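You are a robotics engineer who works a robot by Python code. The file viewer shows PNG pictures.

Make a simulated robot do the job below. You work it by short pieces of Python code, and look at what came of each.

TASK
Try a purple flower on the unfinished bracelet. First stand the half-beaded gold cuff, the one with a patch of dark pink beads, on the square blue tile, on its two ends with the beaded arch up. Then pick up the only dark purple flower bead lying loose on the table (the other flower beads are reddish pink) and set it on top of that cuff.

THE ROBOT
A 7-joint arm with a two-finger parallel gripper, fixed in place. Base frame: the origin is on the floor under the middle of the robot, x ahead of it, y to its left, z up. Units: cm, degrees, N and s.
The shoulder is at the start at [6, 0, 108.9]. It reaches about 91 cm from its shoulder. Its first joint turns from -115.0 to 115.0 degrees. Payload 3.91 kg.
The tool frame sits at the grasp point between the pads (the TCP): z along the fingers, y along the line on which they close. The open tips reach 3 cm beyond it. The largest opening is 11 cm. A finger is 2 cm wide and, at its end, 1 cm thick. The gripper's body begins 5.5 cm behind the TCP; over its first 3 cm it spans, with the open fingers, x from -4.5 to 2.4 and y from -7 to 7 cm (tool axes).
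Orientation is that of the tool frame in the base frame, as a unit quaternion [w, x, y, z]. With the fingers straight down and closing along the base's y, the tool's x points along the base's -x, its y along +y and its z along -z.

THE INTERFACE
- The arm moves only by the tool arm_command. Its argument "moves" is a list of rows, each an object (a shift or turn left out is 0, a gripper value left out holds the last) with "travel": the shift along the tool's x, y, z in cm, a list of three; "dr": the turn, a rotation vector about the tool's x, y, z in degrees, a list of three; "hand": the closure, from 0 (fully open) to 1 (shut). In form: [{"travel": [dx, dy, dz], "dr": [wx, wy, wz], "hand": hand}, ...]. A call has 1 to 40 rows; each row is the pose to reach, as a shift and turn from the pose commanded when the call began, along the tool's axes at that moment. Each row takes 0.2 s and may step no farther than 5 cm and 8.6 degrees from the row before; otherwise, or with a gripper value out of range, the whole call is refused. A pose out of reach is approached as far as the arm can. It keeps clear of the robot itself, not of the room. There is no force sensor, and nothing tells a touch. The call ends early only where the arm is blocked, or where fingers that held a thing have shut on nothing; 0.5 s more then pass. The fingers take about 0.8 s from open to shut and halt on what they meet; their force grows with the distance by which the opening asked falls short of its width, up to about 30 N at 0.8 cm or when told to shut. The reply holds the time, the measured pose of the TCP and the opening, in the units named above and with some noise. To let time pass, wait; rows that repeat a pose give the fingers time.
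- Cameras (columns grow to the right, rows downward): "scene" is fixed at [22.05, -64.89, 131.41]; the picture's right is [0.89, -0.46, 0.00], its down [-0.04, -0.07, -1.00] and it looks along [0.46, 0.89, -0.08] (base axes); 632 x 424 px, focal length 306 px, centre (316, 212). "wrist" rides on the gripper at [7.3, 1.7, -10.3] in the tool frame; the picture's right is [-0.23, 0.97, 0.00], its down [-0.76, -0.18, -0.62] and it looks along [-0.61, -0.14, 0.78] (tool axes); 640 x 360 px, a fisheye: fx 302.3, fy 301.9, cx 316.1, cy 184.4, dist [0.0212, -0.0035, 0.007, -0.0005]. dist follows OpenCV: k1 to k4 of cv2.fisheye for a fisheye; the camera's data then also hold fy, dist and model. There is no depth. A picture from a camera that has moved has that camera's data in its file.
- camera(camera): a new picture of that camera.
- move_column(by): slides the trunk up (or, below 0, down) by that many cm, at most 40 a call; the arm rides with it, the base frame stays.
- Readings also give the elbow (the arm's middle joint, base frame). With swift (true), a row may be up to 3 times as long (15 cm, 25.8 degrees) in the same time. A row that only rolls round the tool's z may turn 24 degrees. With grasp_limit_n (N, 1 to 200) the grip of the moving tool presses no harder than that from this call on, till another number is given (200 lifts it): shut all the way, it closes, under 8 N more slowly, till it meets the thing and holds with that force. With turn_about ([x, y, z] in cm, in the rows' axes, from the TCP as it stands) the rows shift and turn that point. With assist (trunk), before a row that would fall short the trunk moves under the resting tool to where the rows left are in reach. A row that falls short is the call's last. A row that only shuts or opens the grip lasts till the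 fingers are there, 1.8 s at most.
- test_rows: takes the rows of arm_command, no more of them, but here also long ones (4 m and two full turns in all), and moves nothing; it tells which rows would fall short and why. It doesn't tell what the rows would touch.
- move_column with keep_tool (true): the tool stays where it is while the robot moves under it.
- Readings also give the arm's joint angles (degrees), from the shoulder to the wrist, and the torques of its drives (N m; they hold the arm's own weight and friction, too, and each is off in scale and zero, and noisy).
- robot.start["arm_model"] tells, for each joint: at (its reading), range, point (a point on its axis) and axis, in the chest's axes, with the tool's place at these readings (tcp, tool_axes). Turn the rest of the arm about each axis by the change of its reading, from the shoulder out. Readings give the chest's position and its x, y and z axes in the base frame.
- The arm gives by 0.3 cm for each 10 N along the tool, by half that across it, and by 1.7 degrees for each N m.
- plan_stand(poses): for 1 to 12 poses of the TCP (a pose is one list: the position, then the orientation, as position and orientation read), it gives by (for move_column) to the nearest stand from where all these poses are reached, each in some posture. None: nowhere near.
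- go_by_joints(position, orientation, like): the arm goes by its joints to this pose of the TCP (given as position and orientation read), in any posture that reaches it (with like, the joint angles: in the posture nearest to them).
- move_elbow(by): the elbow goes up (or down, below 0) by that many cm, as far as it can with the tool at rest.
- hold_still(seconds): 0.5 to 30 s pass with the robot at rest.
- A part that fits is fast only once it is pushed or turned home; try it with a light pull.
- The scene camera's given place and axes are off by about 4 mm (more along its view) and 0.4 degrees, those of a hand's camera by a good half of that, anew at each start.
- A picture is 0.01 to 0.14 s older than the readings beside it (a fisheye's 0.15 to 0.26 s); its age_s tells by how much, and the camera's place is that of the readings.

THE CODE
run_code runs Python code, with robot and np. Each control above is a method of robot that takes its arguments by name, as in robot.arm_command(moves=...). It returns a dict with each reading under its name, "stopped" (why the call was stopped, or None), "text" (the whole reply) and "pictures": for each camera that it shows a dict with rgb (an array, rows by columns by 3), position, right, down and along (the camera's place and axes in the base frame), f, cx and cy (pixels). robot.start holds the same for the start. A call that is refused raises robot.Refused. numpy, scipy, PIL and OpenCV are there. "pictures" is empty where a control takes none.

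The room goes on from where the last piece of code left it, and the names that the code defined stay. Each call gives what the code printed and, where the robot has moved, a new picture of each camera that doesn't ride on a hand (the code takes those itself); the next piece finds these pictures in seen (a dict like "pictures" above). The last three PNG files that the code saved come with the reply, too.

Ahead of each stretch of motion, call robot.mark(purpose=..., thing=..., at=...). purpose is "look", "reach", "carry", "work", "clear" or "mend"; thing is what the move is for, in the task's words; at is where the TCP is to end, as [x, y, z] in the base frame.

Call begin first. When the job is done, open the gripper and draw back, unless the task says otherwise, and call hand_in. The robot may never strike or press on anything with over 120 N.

Request:
begin()

```text
The code runs in /workdir/runs/start0.
time_s: 0.0
position: [64.9, -5.65, 106.58]
orientation: [0.0, 0.001, 1.0, 0.0]
opening: 11.0
joint angles: [3.3, 42.3, -4.4, 69.4, 3.2, 68.4, -7.7]
joint torques: [0.25, -30.36, 0.2, -10.34, -0.13, -0.07, 0.11]
elbow: [34.85, -1.72, 134.93]
trunk travel left (down, up): [-67.4, 31.6]
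chest position: [0.05, 0.02, 108.93]
chest axes: [[1.0, 0.0004, -0.0002], [-0.0004, 1.0, 0.0], [0.0002, 0.0, 1.0]]
at 0 s; pictures: scene
```

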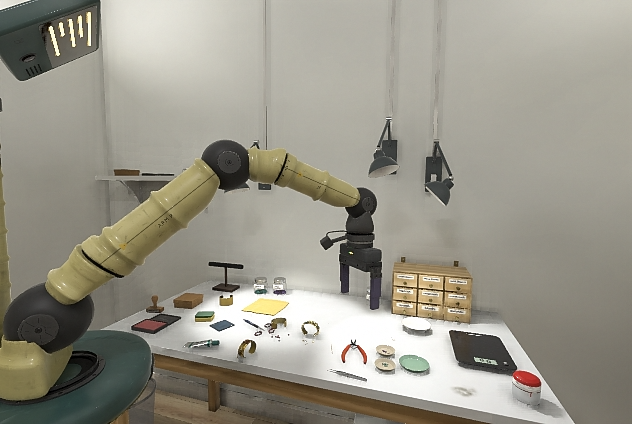

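```python
from PIL import Image
import cv2, json
print(robot.start.keys())
s=robot.camera(camera="scene"); w=robot.camera(camera="wrist")
ps=s['pictures']['scene']; pw=w['pictures']['wrist']
for p in (ps,pw): print({k:v for k,v in p.items() if k!='rgb'})
Image.fromarray(ps['rgb'][250:400,130:400]).resize((1620,900),Image.BICUBIC).save('s.png')
Image.fromarray(pw['rgb']).resize((1280,720),Image.BICUBIC).save('w.png')
print(robot.start['arm_model'])
```

```text
dict_keys(['stopped', 'text', 'time_s', 'position', 'orientation', 'opening', 'joint angles', 'joint torques', 'elbow', 'trunk travel left (down, up)', 'chest position', 'chest axes', 'pictures', 'arm_model'])
{'position': array([ 22.05, -64.89, 131.41]), 'right': array([ 0.8882, -0.4594,  0.    ]), 'down': array([-0.0355, -0.0687, -0.997 ]), 'along': array([ 0.4581,  0.8855, -0.0773]), 'f': 306.2, 'cx': 316.0, 'cy': 212.0, 'age_s': 0.063}
{'position': array([ 57.68,  -3.98, 116.72]), 'right': array([2.272e-01, 9.738e-01, 2.000e-04]), 'down': array([ 0.7619, -0.178 ,  0.6227]), 'along': array([ 0.6064, -0.1414, -0.7825]), 'f': 302.3, 'cx': 316.1, 'cy': 184.4, 'fy': 301.9, 'dist': array([ 0.0212, -0.0035,  0.007 , -0.0005]), 'model': 'fisheye', 'age_s': 0.193}
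{'at': [3.27, 42.32, -4.39, 69.37, 3.18, 68.42, -7.71], 'range': [[-112.0, 112.0], [-18.0, 155.0], [-147.0, 147.0], [2.0, 147.0], [-164.0, 164.0], [-115.0, 115.0], [-172.0, 172.0]], 'point': [[5.98, 0.0, -9.98], [5.98, 0.0, 0.02], [13.81, -0.45, 8.64], [34.83, -1.94, 26.24], [45.41, -3.16, 26.06], [64.93, -5.8, 18.27], [64.93, -5.8, 11.27]], 'axis': [[0.0002, 0.0, -1.0], [0.057, 0.9984, 0.0], [0.672, -0.0384, 0.7396], [0.1134, 0.9922, -0.0515], [0.9216, -0.1245, -0.3676], [0.1339, 0.991, 0.0001], [0.0003, 0.0001, -1.0]], 'slides': [False, False, False, False, False, False, False], 'tcp': [64.94, -5.79, -2.23], 'tool_axes': [[-1.0, -0.0004, -0.0003], [-0.0004, 1.0, 0.0001], [0.0003, 0.0001, -1.0]]}
at 0 s; pictures: s.png, w.png
```

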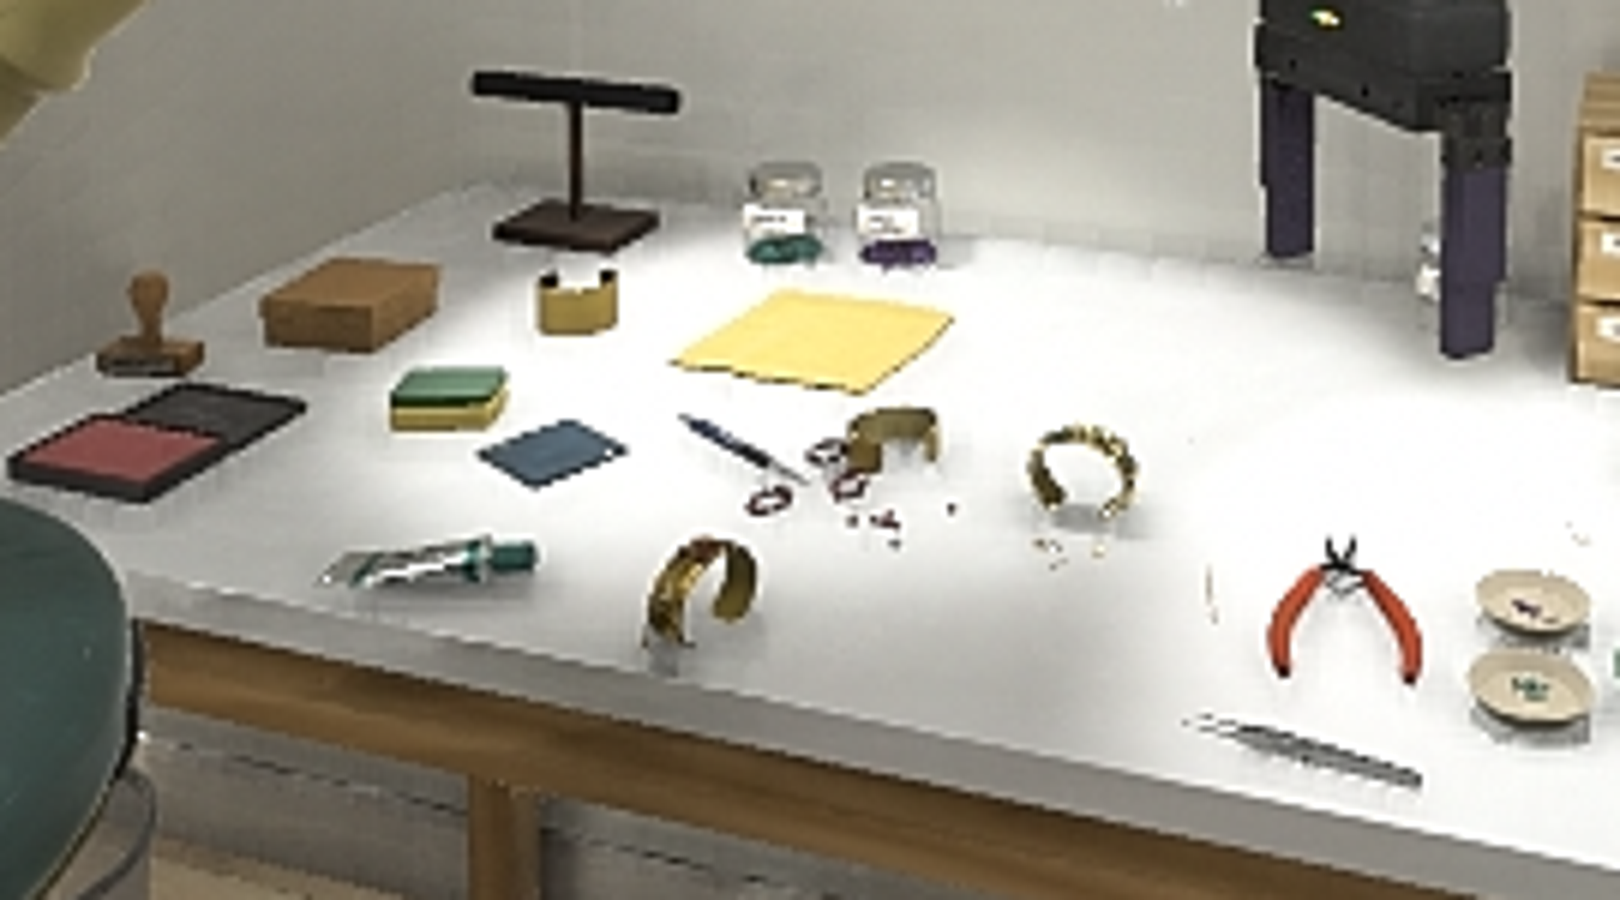

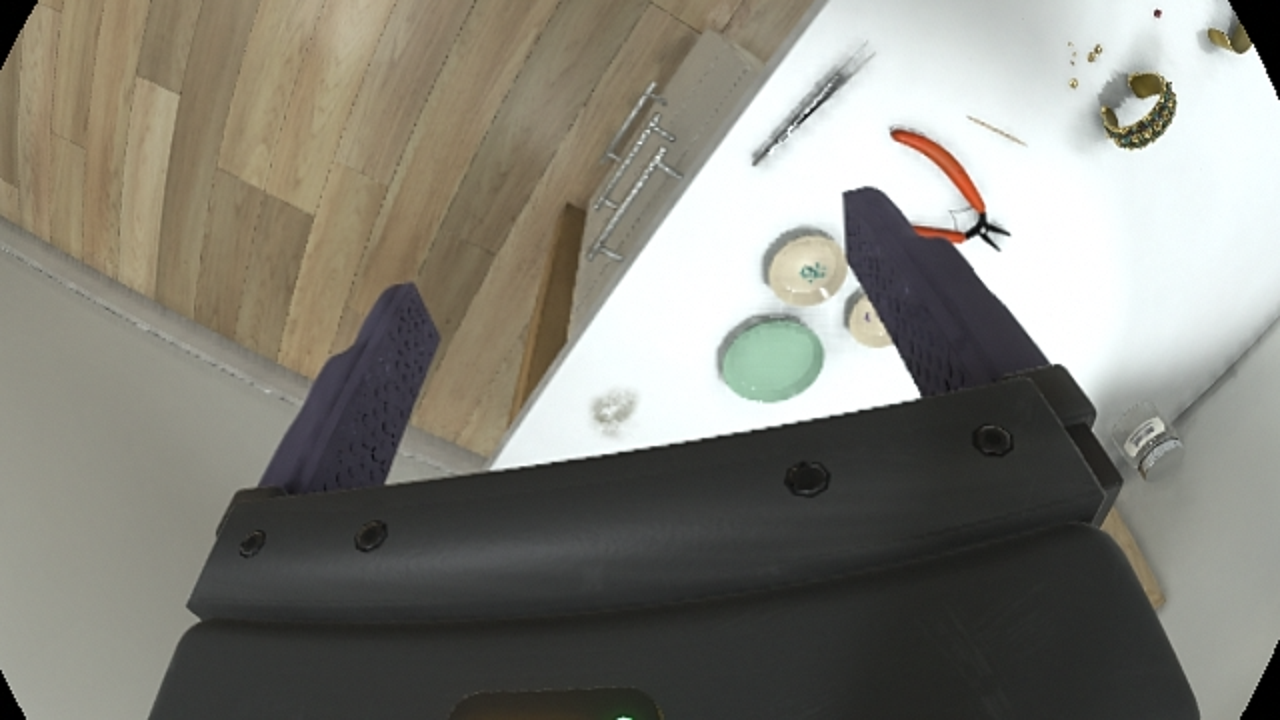

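```python
from scipy.spatial.transform import Rotation as Rot, Slerp
def ray(p,u,v):
    if p.get('model')=='fisheye':
        x=(u-p['cx'])/p['f']; y=(v-p['cy'])/p['fy']; td=np.hypot(x,y); k=p['dist']; t=td
        for _ in range(20):
            t=td/(1+k[0]*t**2+k[1]*t**4+k[2]*t**6+k[3]*t**8)
        d=np.array([x/td*np.sin(t),y/td*np.sin(t),np.cos(t)])
    else:
        d=np.array([(u-p['cx'])/p['f'],(v-p['cy'])/p['f'],1.])
    d=d[0]*np.array(p['right'])+d[1]*np.array(p['down'])+d[2]*np.array(p['along'])
    return np.array(p['position']),d/np.linalg.norm(d)
def proj(p,X):
    X=np.atleast_2d(X)-np.array(p['position'])
    c=np.stack([X@p['right'],X@p['down'],X@p['along']],1)
    if p.get('model')=='fisheye':
        r=np.hypot(c[:,0],c[:,1]); t=np.arctan2(r,c[:,2]); k=p['dist']
        td=t*(1+k[0]*t**2+k[1]*t**4+k[2]*t**6+k[3]*t**8)
        return np.stack([p['cx']+p['f']*td*c[:,0]/r,p['cy']+p['fy']*td*c[:,1]/r],1)
    return np.stack([p['cx']+p['f']*c[:,0]/c[:,2],p['cy']+p['f']*c[:,1]/c[:,2]],1)
def onz(p,u,v,z):
    o,d=ray(p,u,v); return o+d*(z-o[2])/d[2]
def tri(*obs):
    A=np.zeros((3,3));b=np.zeros(3);R=[]
    for p,u,v in obs:
        o,d=ray(p,u,v);M=np.eye(3)-np.outer(d,d);A+=M;b+=M@o;R.append((o,M))
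    X=np.linalg.solve(A,b); return X,[np.linalg.norm(M@(X-o)) for o,M in R]
def crop(p,u0,v0,u1,v1,k,name):
    Image.fromarray(p['rgb'][v0:v1,u0:u1]).resize(((u1-u0)*k,(v1-v0)*k),Image.BICUBIC).save(name)
np.set_printoptions(precision=2,suppress=True)
S=lambda a,b:(ps,130+a/6,250+b/6)
W=lambda a,b:(pw,a/2,b/2)
print(tri(S(1343,570),W(985,230)))
print(tri(S(1283,672),W(893,133)))
print(tri(S(1420,780),W(755,162)))
print(tri(S(1530,688),W(813,271)))
print(tri(S(952,510),W(1158,13)))
print(tri(S(1098,550),W(1074,83)))
def avg(cam,n=8):
    L=[robot.camera(camera=cam)['pictures'][cam] for i in range(n)]
    p=dict(L[-1]); p['rgb']=np.mean([l['rgb'].astype(float) for l in L],0).round().astype(np.uint8)
    for k in ('position','right','down','along'): p[k]=np.mean([l[k] for l in L],0)
    return p
ps=avg('scene')
crop(ps,200,305,330,370,12,'s.png')
```

```text
(array([80.3 , 18.89, 77.88]), [np.float64(0.27276183186048264), np.float64(0.27276183186050623)])
(array([71.28, 10.97, 78.37]), [np.float64(0.34139999394621967), np.float64(0.34139999394620296)])
(array([72.21,  1.09, 78.03]), [np.float64(0.08477618790881077), np.float64(0.0847761879088137)])
(array([81.4 ,  4.31, 78.26]), [np.float64(0.06485139842011019), np.float64(0.06485139842009603)])
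(array([63.37, 35.43, 77.65]), [np.float64(0.6547002195099221), np.float64(0.6547002195099297)])
(array([68.67, 26.32, 78.25]), [np.float64(0.5466999569283754), np.float64(0.5466999569283744)])
at 0 s; pictures: s.png
```

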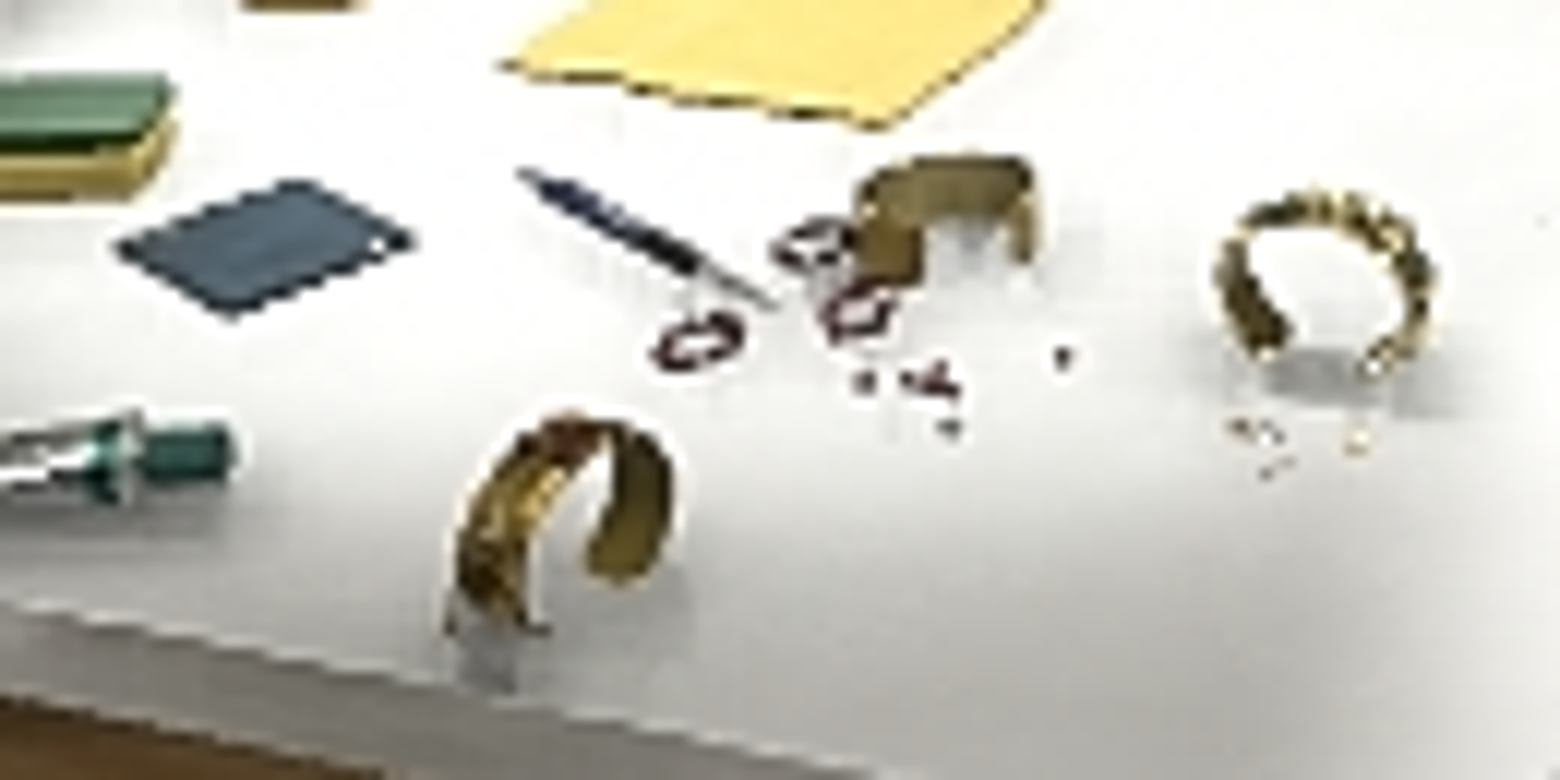

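```python
S2=lambda a,b:(ps,200+a/12,305+b/12)
zt=77.7
for n,(a,b) in dict(t1=(110,247),t2=(298,177),t3=(420,240),t4=(230,320),cuffnear=(495,625),cufffar=(618,578),fl1=(698,342),fl2=(815,247),fl3=(858,315),edge1=(0,600),edge2=(860,775),pen0=(520,172),pen1=(775,305),c2a=(890,285),c2b=(1025,262),c3a=(1270,355),c3b=(1375,375),tube=(230,460)).items():
    print(n,onz(*S2(a,b),zt))
for z in (82,83,84): print(onz(*S2(570,430),z))
```

```text
t1 [38.27 57.67 77.7 ]
t2 [44.78 60.32 77.7 ]
t3 [47.39 53.53 77.7 ]
t4 [40.84 50.59 77.7 ]
cuffnear [43.98 29.41 77.7 ]
cufffar [47.52 30.2  77.7 ]
fl1 [53.43 42.44 77.7 ]
fl2 [58.74 47.08 77.7 ]
fl3 [58.41 41.88 77.7 ]
edge1 [32.44 36.76 77.7 ]
edge2 [50.36 18.5  77.7 ]
pen0 [51.61 57.24 77.7 ]
pen1 [56.31 43.73 77.7 ]
c2a [60.   43.37 77.7 ]
c2b [64.44 42.91 77.7 ]
c3a [68.77 33.55 77.7 ]
c3b [71.05 30.94 77.7 ]
tube [39.28 41.62 77.7 ]
[46.36 30.53 82.  ]
[45.87 28.6  83.  ]
[45.38 26.67 84.  ]
at 0 s; pictures: none, as the robot has not moved
```

```python
def q2R(q): return Rot.from_quat([q[1],q[2],q[3],q[0]])
def R2q(R): x,y,z,w=R.as_quat(); return [w,x,y,z]
R0=Rot.from_matrix(np.array([[-1,0,0],[0,1,0],[0,0,-1.]]))
def yawR(a): return Rot.from_euler('z',a,degrees=True)*R0
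rs=[robot.camera(camera='scene') for i in range(10)]
print(np.std([r['position'] for r in rs],0))
cur={'p':np.mean([r['position'] for r in rs],0),'R':Rot.concatenate([q2R(r['orientation']) for r in rs]).mean(),'h':0.}
print(cur['p'],(cur['R']*R0.inv()).as_rotvec(degrees=True))
def mkrows(poses):
    rows=[]
    for p,R,h in poses:
        r={'travel':[float(x) for x in cur['R'].inv().apply(np.array(p)-cur['p'])],'dr':[float(x) for x in (cur['R'].inv()*R).as_rotvec(degrees=True)]}
        if h is not None: r['hand']=float(h)
        rows.append(r)
    return rows
def path(p,R=None,h=None,via=(),n=None,v=3.0,w=6.0):
    R=cur['R'] if R is None else R
    C=np.array([cur['p'],*via,p],float)
    def bez(t):
        Q=C.copy()
        while len(Q)>1: Q=Q[:-1]*(1-t)+Q[1:]*t
        return Q[0]
    ts=np.linspace(0,1,200); P=np.array([bez(t) for t in ts]); L=np.r_[0,np.cumsum(np.linalg.norm(np.diff(P,axis=0),axis=1))]
    ang=np.degrees((cur['R'].inv()*R).magnitude())
    if n is None: n=int(min(40,max(2,np.ceil(1.5*max(L[-1]/v,ang/w)))))
    sl=Slerp([0,1],Rot.concatenate([cur['R'],R])); out=[]
    for i in range(1,n+1):
        t=i/n; s=t*t*(3-2*t)
        out.append((bez(np.interp(s*L[-1],L,ts)) if L[-1]>1e-6 else C[-1],sl(s),None if h is None else cur['h']+(h-cur['h'])*s))
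    return out
def run(poses,**kw):
    r=robot.arm_command(moves=mkrows(poses),**kw)
    p,R,h=poses[-1]
    cur['p']=np.array(p,float);cur['R']=R
    hs=[x[2] for x in poses if x[2] is not None]
    if hs: cur['h']=hs[-1]
    e=np.array(r['position'])-cur['p']; ea=(q2R(r['orientation'])*R.inv()).as_rotvec(degrees=True)
    print('stopped',r['stopped'],'pos',r['position'],'err',e,ea,'open',r['opening'],'q',r['joint angles'],'t',r['time_s'])
    if r['stopped']: print(r['text']); cur['p']=np.array(r['position']);cur['R']=q2R(r['orientation'])
    return r
tgt=[45.8,30,94]
P=path(tgt,yawR(25),h=0.4,via=[[50,22,106]],v=4.2)
print(robot.test_rows(moves=mkrows(P))['text'])
print(robot.plan_stand(poses=[[45.8,30,83.5]+R2q(yawR(25)),[42.8,55.5,84]+R2q(yawR(25)),[42.8,55.5,92]+R2q(yawR(25))])['text'])
print(robot.plan_stand(poses=[[58.7,47,81]+R2q(yawR(25))])['text'])
```

```text
Traceback (most recent call last):
  File "code4", line 7, in <module>
    print(np.std([r['position'] for r in rs],0))
                  ~^^^^^^^^^^^^
KeyError: 'position'
at 0 s; pictures: none, as the robot has not moved
```

```python
print(rs[0].keys())
cur={'p':np.array(robot.start['position']),'R':q2R(robot.start['orientation']),'h':0.}
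def mkrows(poses):
    rows=[]
    for p,R,h in poses:
        r={'travel':[float(x) for x in cur['R'].inv().apply(np.array(p)-cur['p'])],'dr':[float(x) for x in (cur['R'].inv()*R).as_rotvec(degrees=True)]}
        if h is not None: r['hand']=float(h)
        rows.append(r)
    return rows
def path(p,R=None,h=None,via=(),n=None,v=3.0,w=6.0):
    R=cur['R'] if R is None else R
    C=np.array([cur['p'],*via,p],float)
    def bez(t):
        Q=C.copy()
        while len(Q)>1: Q=Q[:-1]*(1-t)+Q[1:]*t
        return Q[0]
    ts=np.linspace(0,1,200); P=np.array([bez(t) for t in ts]); L=np.r_[0,np.cumsum(np.linalg.norm(np.diff(P,axis=0),axis=1))]
    ang=np.degrees((cur['R'].inv()*R).magnitude())
    if n is None: n=int(min(40,max(2,np.ceil(1.5*max(L[-1]/v,ang/w)))))
    sl=Slerp([0,1],Rot.concatenate([cur['R'],R])); out=[]
    for i in range(1,n+1):
        t=i/n; s=t*t*(3-2*t)
        out.append((bez(np.interp(s*L[-1],L,ts)) if L[-1]>1e-6 else C[-1],sl(s),None if h is None else cur['h']+(h-cur['h'])*s))
    return out
def run(poses,**kw):
    r=robot.arm_command(moves=mkrows(poses),**kw)
    p,R,h=poses[-1]
    cur['p']=np.array(p,float);cur['R']=R
    hs=[x[2] for x in poses if x[2] is not None]
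    if hs: cur['h']=hs[-1]
    e=np.array(r['position'])-cur['p']; ea=(q2R(r['orientation'])*R.inv()).as_rotvec(degrees=True)
    print('stopped',r['stopped'],'pos',r['position'],'err',e,ea,'open',r['opening'],'q',r['joint angles'],'t',r['time_s'])
    if r['stopped']: print(r['text']); cur['p']=np.array(r['position']);cur['R']=q2R(r['orientation'])
    return r
tgt=[45.8,30,94]
P=path(tgt,yawR(25),h=0.4,via=[[50,22,106]],v=4.2)
print(robot.test_rows(moves=mkrows(P))['text'])
print(robot.plan_stand(poses=[[45.8,30,83.5]+R2q(yawR(25)),[42.8,55.5,84]+R2q(yawR(25)),[42.8,55.5,92]+R2q(yawR(25))])['text'])
print(robot.plan_stand(poses=[[58.7,47,81]+R2q(yawR(25))])['text'])
```

```text
dict_keys(['stopped', 'text', 'taken', 'pictures'])
every row is in reach
by: 0.0
by: None
at 0 s; pictures: scene
```

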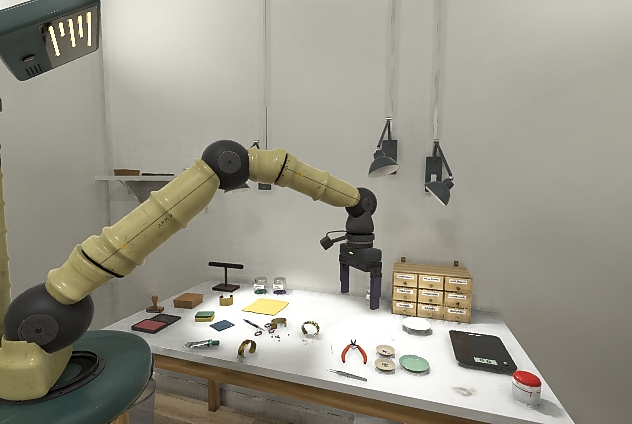

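```python
robot.mark(purpose="reach",thing="half-beaded gold cuff",at=[45.8,30,94])
r=run(P)
robot_time=r['time_s']
import time
time.sleep(0.4)
w1=avg('wrist',6)
print({k:v for k,v in w1.items() if k!='rgb'})
crop(w1,0,0,640,360,2,'w.png')
```

```text
stopped None pos [45.75, 29.82, 94.12] err [-0.05 -0.18  0.12] [ 0.36 -0.04  0.07] open 6.7 q [-34.1, 39.1, 3.7, 102.6, -3.4, 38.3, 14.6] t 4.0
{'position': array([ 38.41,  28.17, 104.3 ]), 'right': array([-0.21,  0.98,  0.  ]), 'down': array([0.77, 0.16, 0.62]), 'along': array([ 0.61,  0.13, -0.78]), 'f': 302.3, 'cx': 316.1, 'cy': 184.4, 'fy': 301.9, 'dist': array([ 0.02, -0.  ,  0.01, -0.  ]), 'model': 'fisheye', 'age_s': 0.196}
at 4 s; pictures: scene, w.png
```

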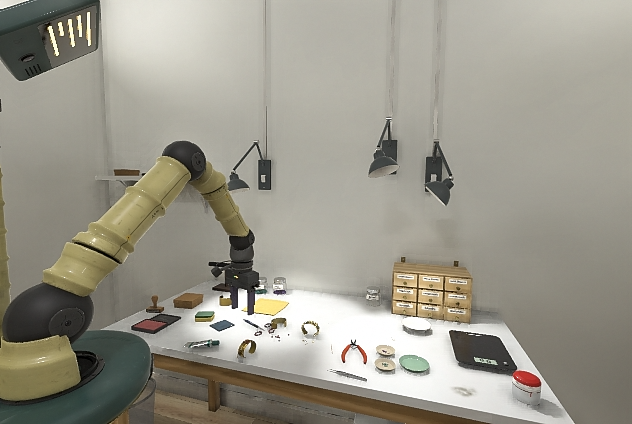

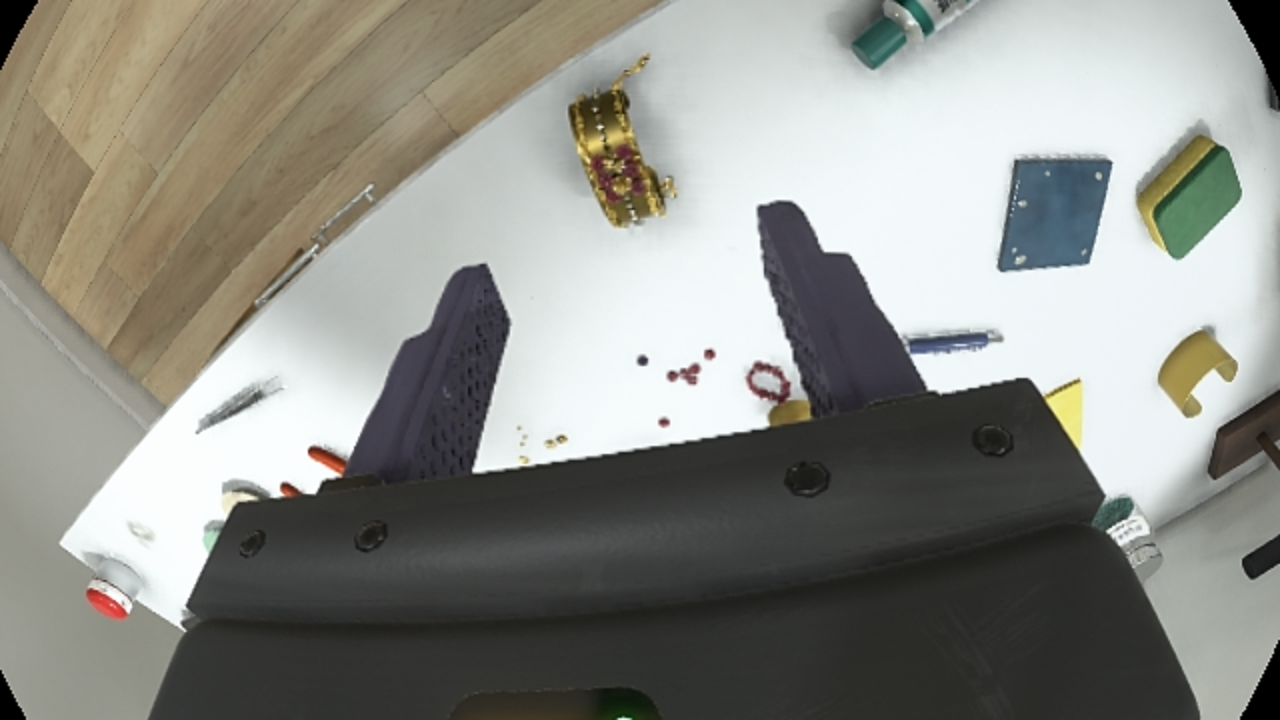

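```python
crop(w1,260,15,360,125,10,'a.png')
crop(w1,305,160,405,220,14,'b.png')
crop(w1,485,65,570,145,12,'c.png')
print(tri((w1,642/2,360/2),S2(950,428)))
print(tri((w1,664/2,422/2),S2(1063,357),W(1158,13)))
print(tri((w1,664/2,422/2),W(1158,13)))
print(tri((w1,710/2,354/2),S2(866,380)))
print(tri((w1,524/2,459/2),W(1074,83)))
print(tri((w1,197/2,431/2),W(755,162)))
```

```text
(array([58.13, 32.99, 78.13]), [np.float64(0.021570782924784593), np.float64(0.0215707829247812)])
(array([63.31, 35.55, 77.51]), [np.float64(0.24134713397503377), np.float64(0.6924601469684319), np.float64(0.7085852589445254)])
(array([63.93, 35.77, 76.59]), [np.float64(0.09056497016506984), np.float64(0.09056497016507013)])
(array([56.79, 36.46, 78.36]), [np.float64(0.005977897230404259), np.float64(0.005977897230415714)])
(array([69.59, 27.33, 76.35]), [np.float64(0.11601300615063827), np.float64(0.1160130061506381)])
(array([72.7 ,  1.18, 76.86]), [np.float64(0.04037230204389016), np.float64(0.04037230204391217)])
at 4 s; pictures: a.png, b.png, c.png
```

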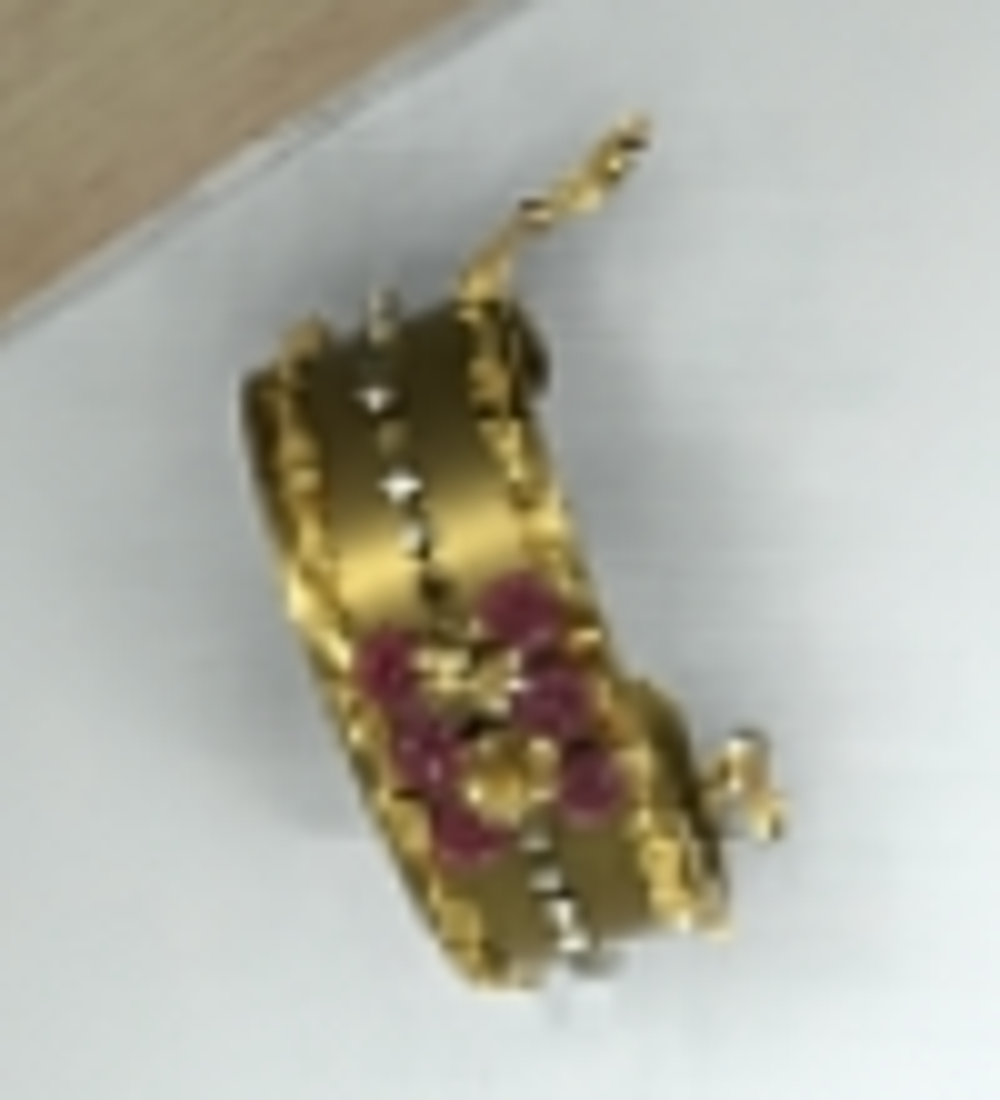

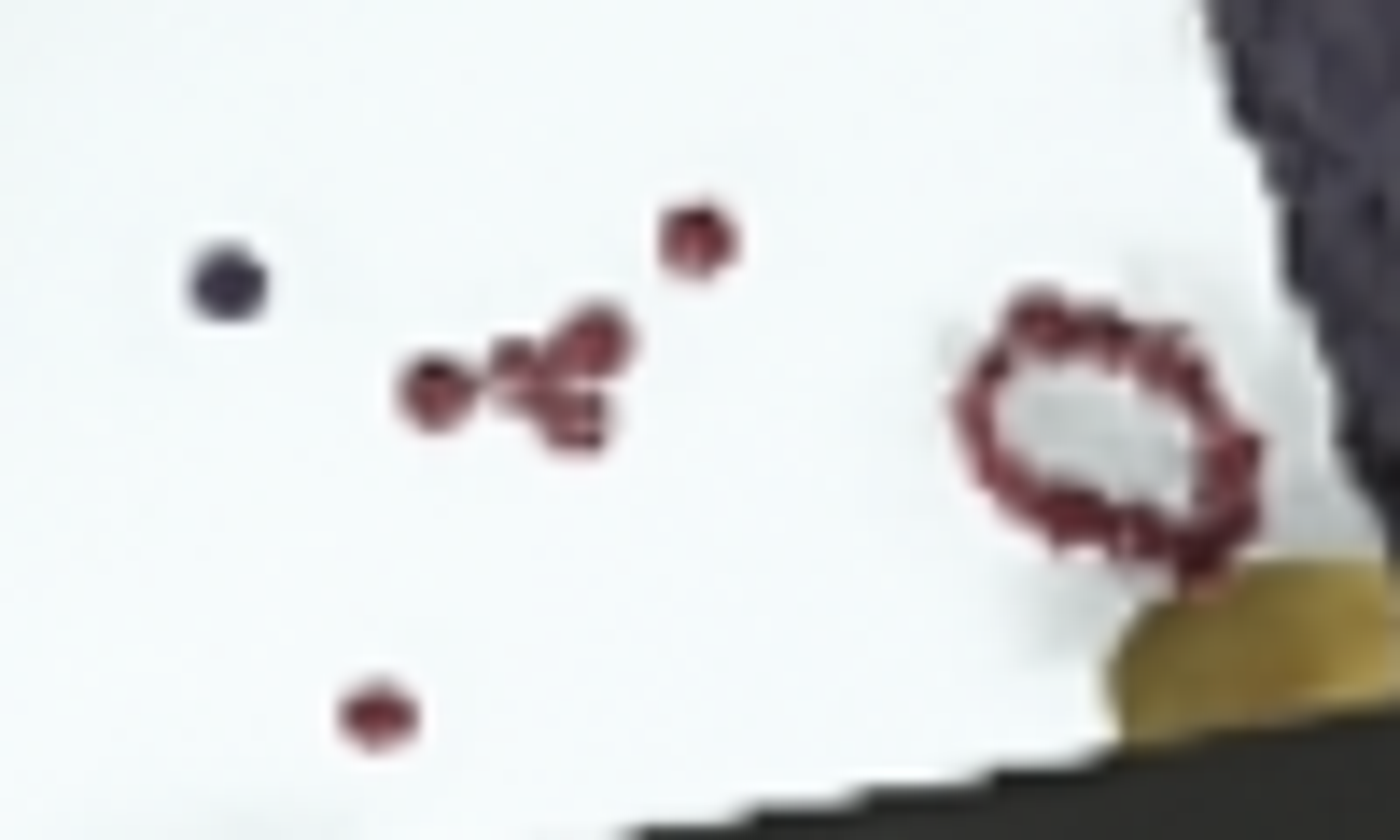

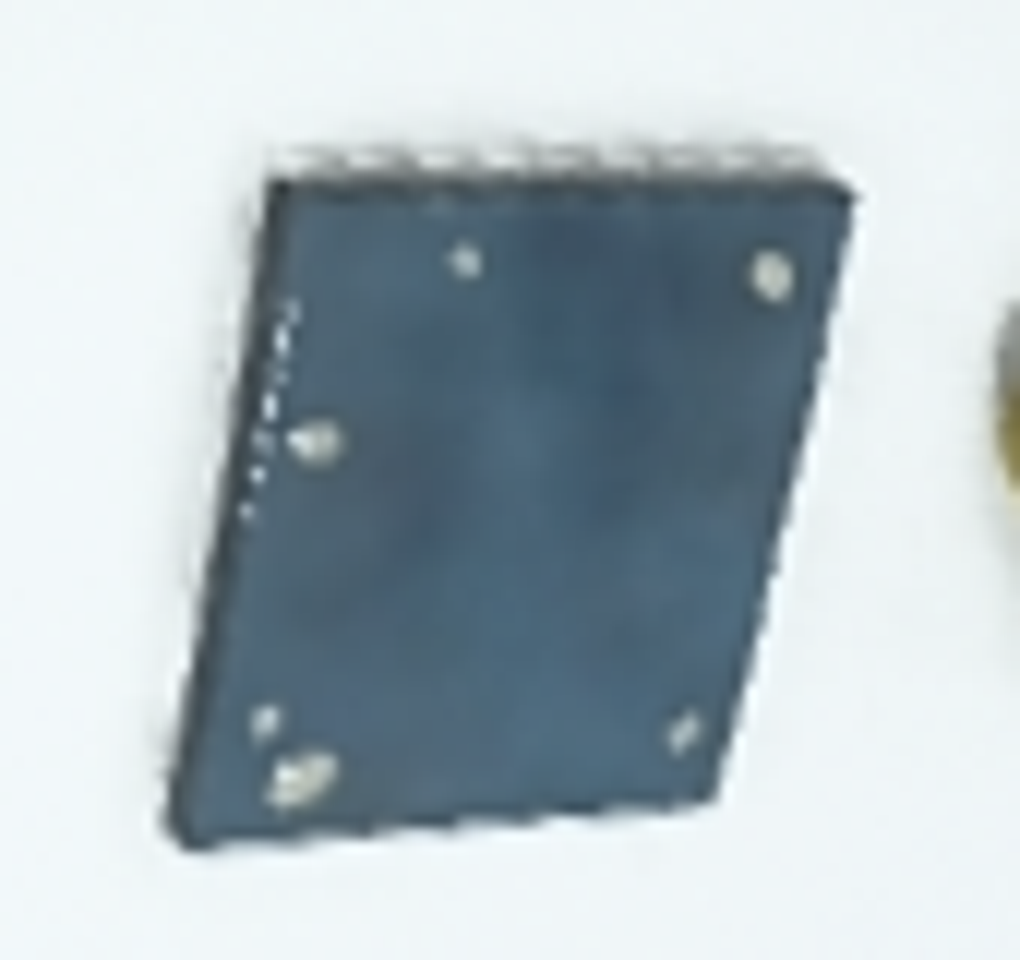

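```python
A1=lambda a,b:(w1,260+a/10,15+b/10)
print(tri(A1(490,715),S2(568,432)))
for a,b,z in [(380,310,80),(375,395,81.2),(400,485,82),(435,590,82.4),(510,780,82.8),(545,880,81.7),(575,945,80.7),(640,125,77.4),(770,820,77.4)]:
    print(a,b,onz(*A1(a,b),z))
print('edges',onz(*A1(335,730),82.2),onz(*A1(610,650),82.2))
C1=lambda a,b:(w1,485+a/12,65+b/12)
for c,s_ in [((855,195),(110,245)),((720,803),(298,177)),((180,850),(420,238)),((275,185),(230,318))]:
    print(tri(C1(*c),S2(*s_)))
def ortho(p,z,x0,x1,y0,y1,k=60,yaw=0,c=(0,0)):
    xs=np.arange(x0,x1,1/k)+.5/k; ys=np.arange(y1,y0,-1/k)-.5/k
    X,Y=np.meshgrid(xs,ys); a=np.radians(yaw)
    Pp=np.stack([c[0]+X.ravel()*np.cos(a)-Y.ravel()*np.sin(a),c[1]+X.ravel()*np.sin(a)+Y.ravel()*np.cos(a),np.full(X.size,z)],1)
    uv=proj(p,Pp).astype(np.float32)-.5
    return cv2.remap(p['rgb'],uv[:,0].reshape(X.shape),uv[:,1].reshape(X.shape),cv2.INTER_CUBIC)
Image.fromarray(ortho(w1,81.8,-6,6,-4,4,100,25,(45.8,30))).save('o.png')
L=[robot.camera(camera='wrist')['pictures']['wrist'] for i in range(6)]
np.set_printoptions(precision=3,suppress=True)
for l in L: print(l['position'],l['along'])
```

```text
(array([46.13, 29.38, 82.59]), [np.float64(0.11722391535860094), np.float64(0.11722391535860394)])
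380 310 [43.92 27.97 80.  ]
375 395 [44.32 28.07 81.2 ]
400 485 [44.77 28.38 82.  ]
435 590 [45.42 28.79 82.4 ]
510 780 [46.66 29.61 82.8 ]
545 880 [47.88 30.13 81.7 ]
575 945 [48.84 30.59 80.7 ]
640 125 [42.4  29.82 77.4 ]
770 820 [48.62 32.46 77.4 ]
edges [46.75 28.25 82.2 ] [45.69 30.18 82.2 ]
(array([38.73, 54.51, 78.94]), [np.float64(0.8789312452228036), np.float64(0.8789312452227888)])
(array([44.5 , 55.39, 79.87]), [np.float64(0.6127723566901264), np.float64(0.6127723566901212)])
(array([46.99, 49.82, 79.55]), [np.float64(0.4038313322397295), np.float64(0.4038313322397124)])
(array([41.11, 48.23, 78.82]), [np.float64(0.6476934795721331), np.float64(0.6476934795721501)])
[ 38.41  28.17 104.3 ] [ 0.61   0.132 -0.782]
[ 38.41  28.17 104.3 ] [ 0.61   0.132 -0.782]
[ 38.41  28.17 104.3 ] [ 0.61   0.132 -0.782]
[ 38.41  28.17 104.3 ] [ 0.61   0.132 -0.782]
[ 38.41  28.17 104.3 ] [ 0.61   0.132 -0.782]
[ 38.41  28.17 104.3 ] [ 0.61   0.132 -0.782]
at 4 s; pictures: o.png
```

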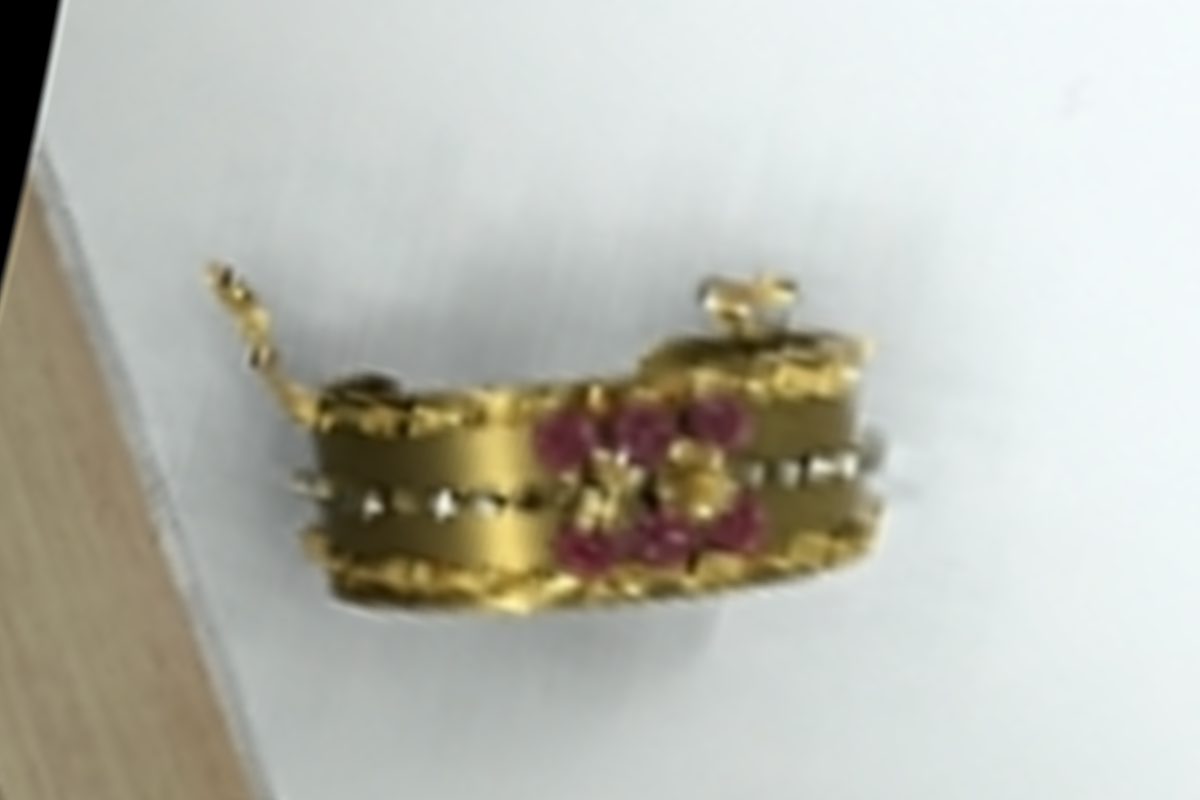

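```python
s1=avg('scene',6); r1=r
robot.mark(purpose="reach",thing="half-beaded gold cuff",at=[46.2,29.4,87.5])
r2=run(path([46.2,29.4,87.5],yawR(29),h=0.52))
time.sleep(0.4)
w2=avg('wrist',6); s2=avg('scene',6)
crop(w2,0,0,640,360,2,'w.png')
crop(s2,200,280,330,370,10,'s.png')
Image.fromarray(ortho(w2,81.8,-6,6,-4,4,100,29,(46.2,29.4))).save('o.png')
```

```text
stopped None pos [46.14, 29.08, 87.6] err [-0.06 -0.32  0.1 ] [0.    0.    0.184] open 5.16 q [-33.4, 46.2, 3.8, 103.7, -5.5, 30.3, 11.7] t 5.6
at 6 s; pictures: scene, w.png, s.png, o.png
```

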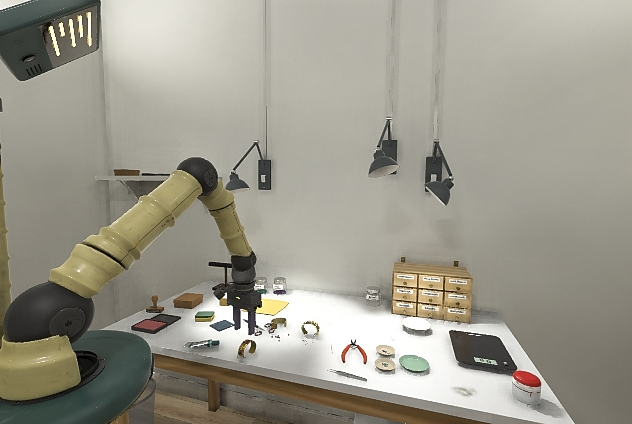

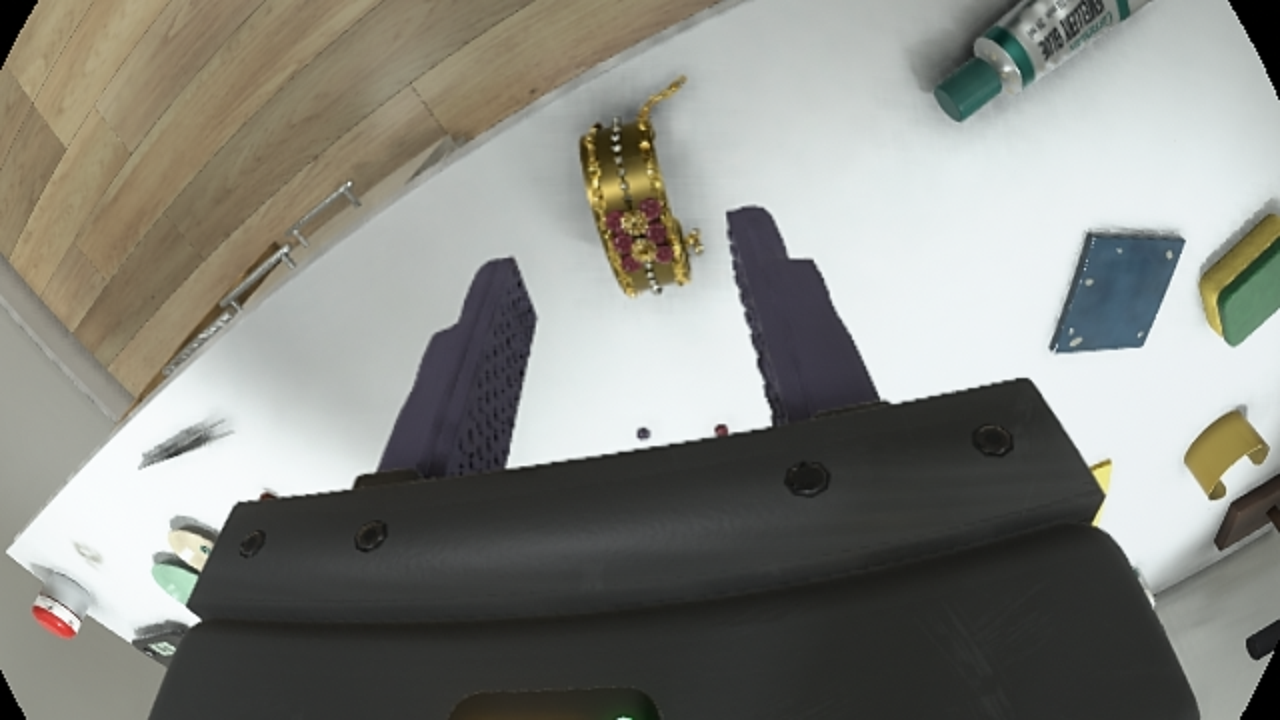

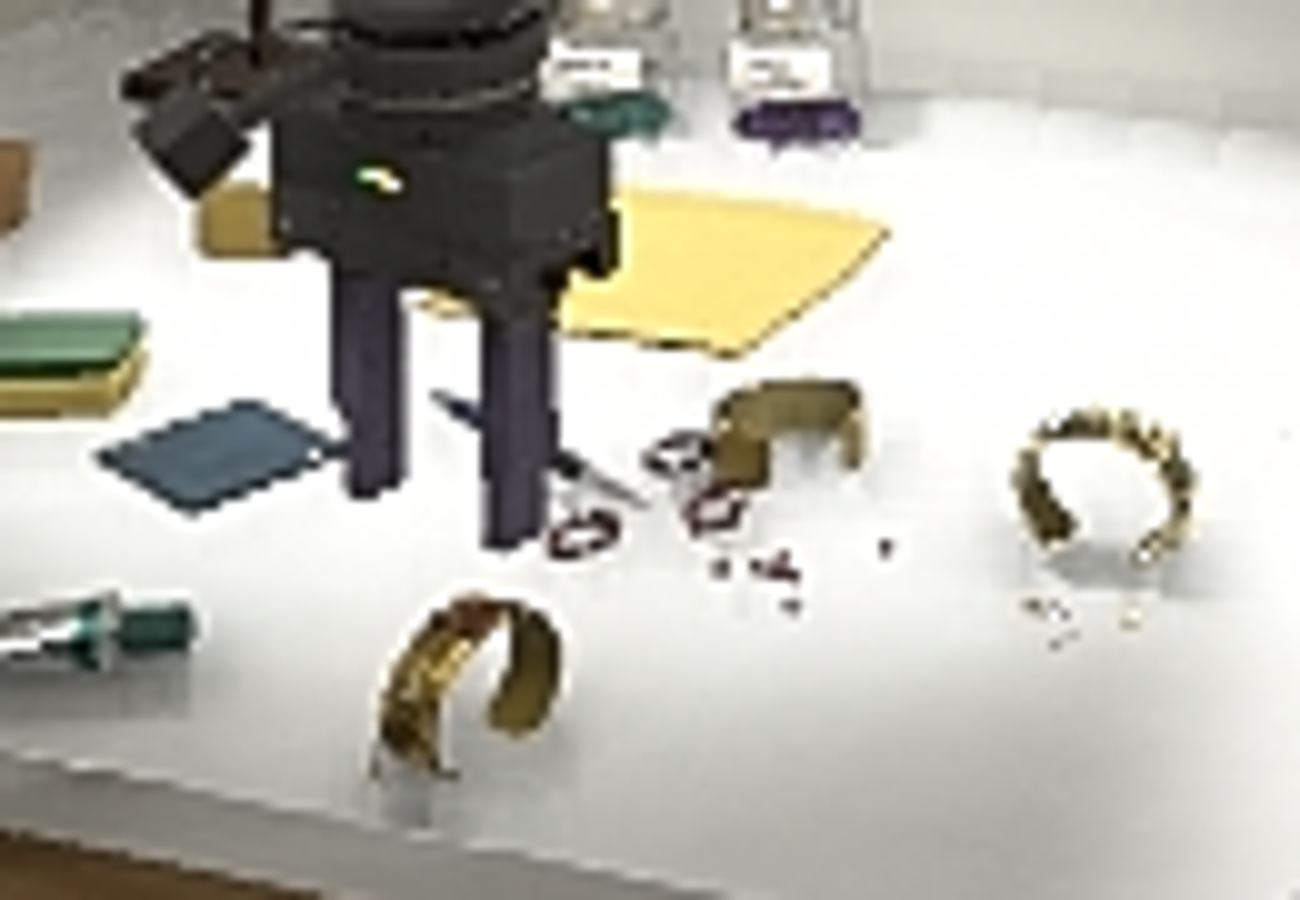

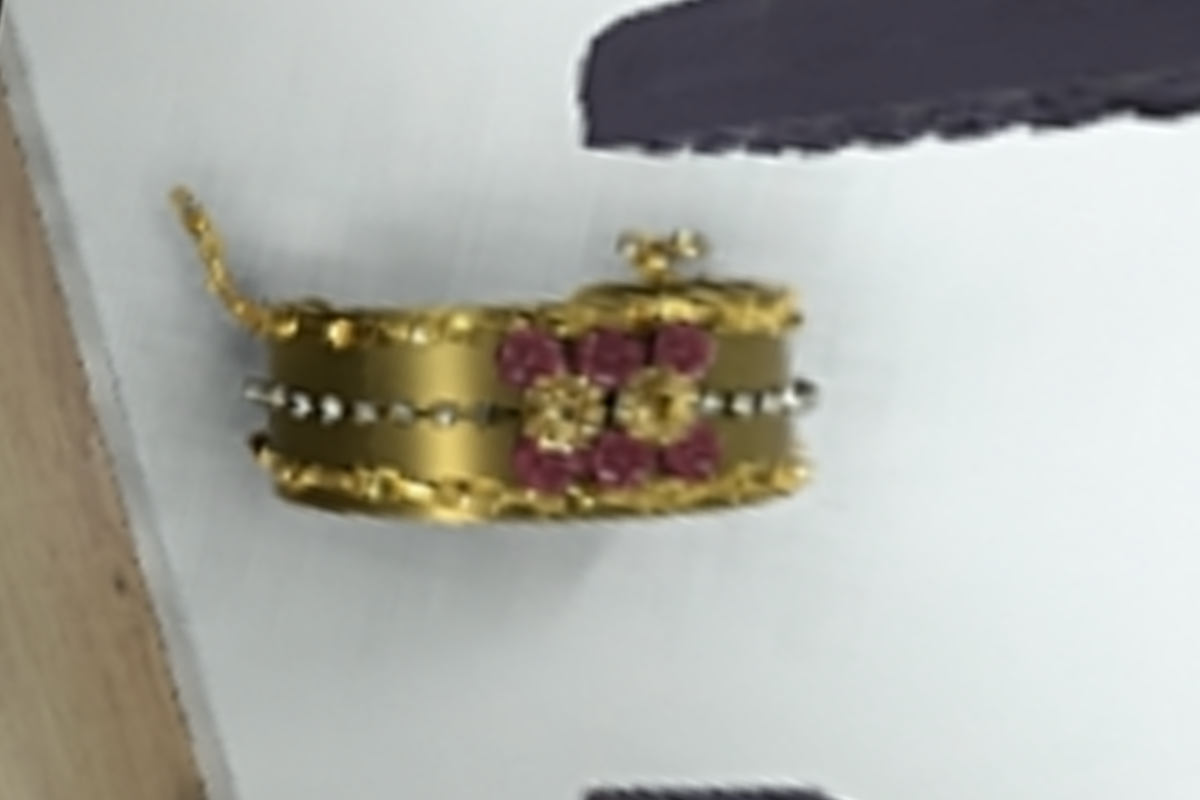

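```python
def camR(p): return Rot.from_matrix(np.stack([p['right'],p['down'],p['along']],1))
for p,rr in ((pw,robot.start),(w1,r1),(w2,r2)):
    R=q2R(rr['orientation']); print(R.inv().apply(p['position']-np.array(rr['position'])),(R.inv()*camR(p)).as_rotvec(degrees=True),rr['chest position'])
print(r2['text'])
print(robot.camera(camera='wrist')['text'])
crop(w2,515,105,600,185,12,'a.png')
crop(w2,275,30,375,155,9,'b.png')
crop(pw,470,0,640,90,8,'c.png')
```

```text
[  7.223   1.656 -10.14 ] [-27.413 -34.457  98.658] [0.05, 0.02, 108.93]
[  7.314   1.671 -10.195] [-27.253 -34.548  98.763] [-0.06, -0.14, 109.0]
[  7.338   1.75  -10.2  ] [-27.322 -34.556  98.775] [-0.07, 0.08, 108.78]
time_s: 5.6
position: [46.14, 29.08, 87.6]
orientation: [0.0, -0.252, 0.968, 0.0]
opening: 5.16
joint angles: [-33.4, 46.2, 3.8, 103.7, -5.5, 30.3, 11.7]
joint torques: [0.96, -28.69, 0.64, -6.76, -0.05, -0.11, 0.02]
elbow: [31.52, 17.11, 132.95]
joints allow a turn about the tool's z of: [220.0, -230.0]
trunk travel left (down, up): [-67.4, 31.6]
chest position: [-0.07, 0.08, 108.78]
chest axes: [[1.0, -0.0003, -0.0003], [0.0003, 1.0, -0.0001], [0.0003, 0.0001, 1.0]]
taken
at 6 s; pictures: a.png, b.png, c.png
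```

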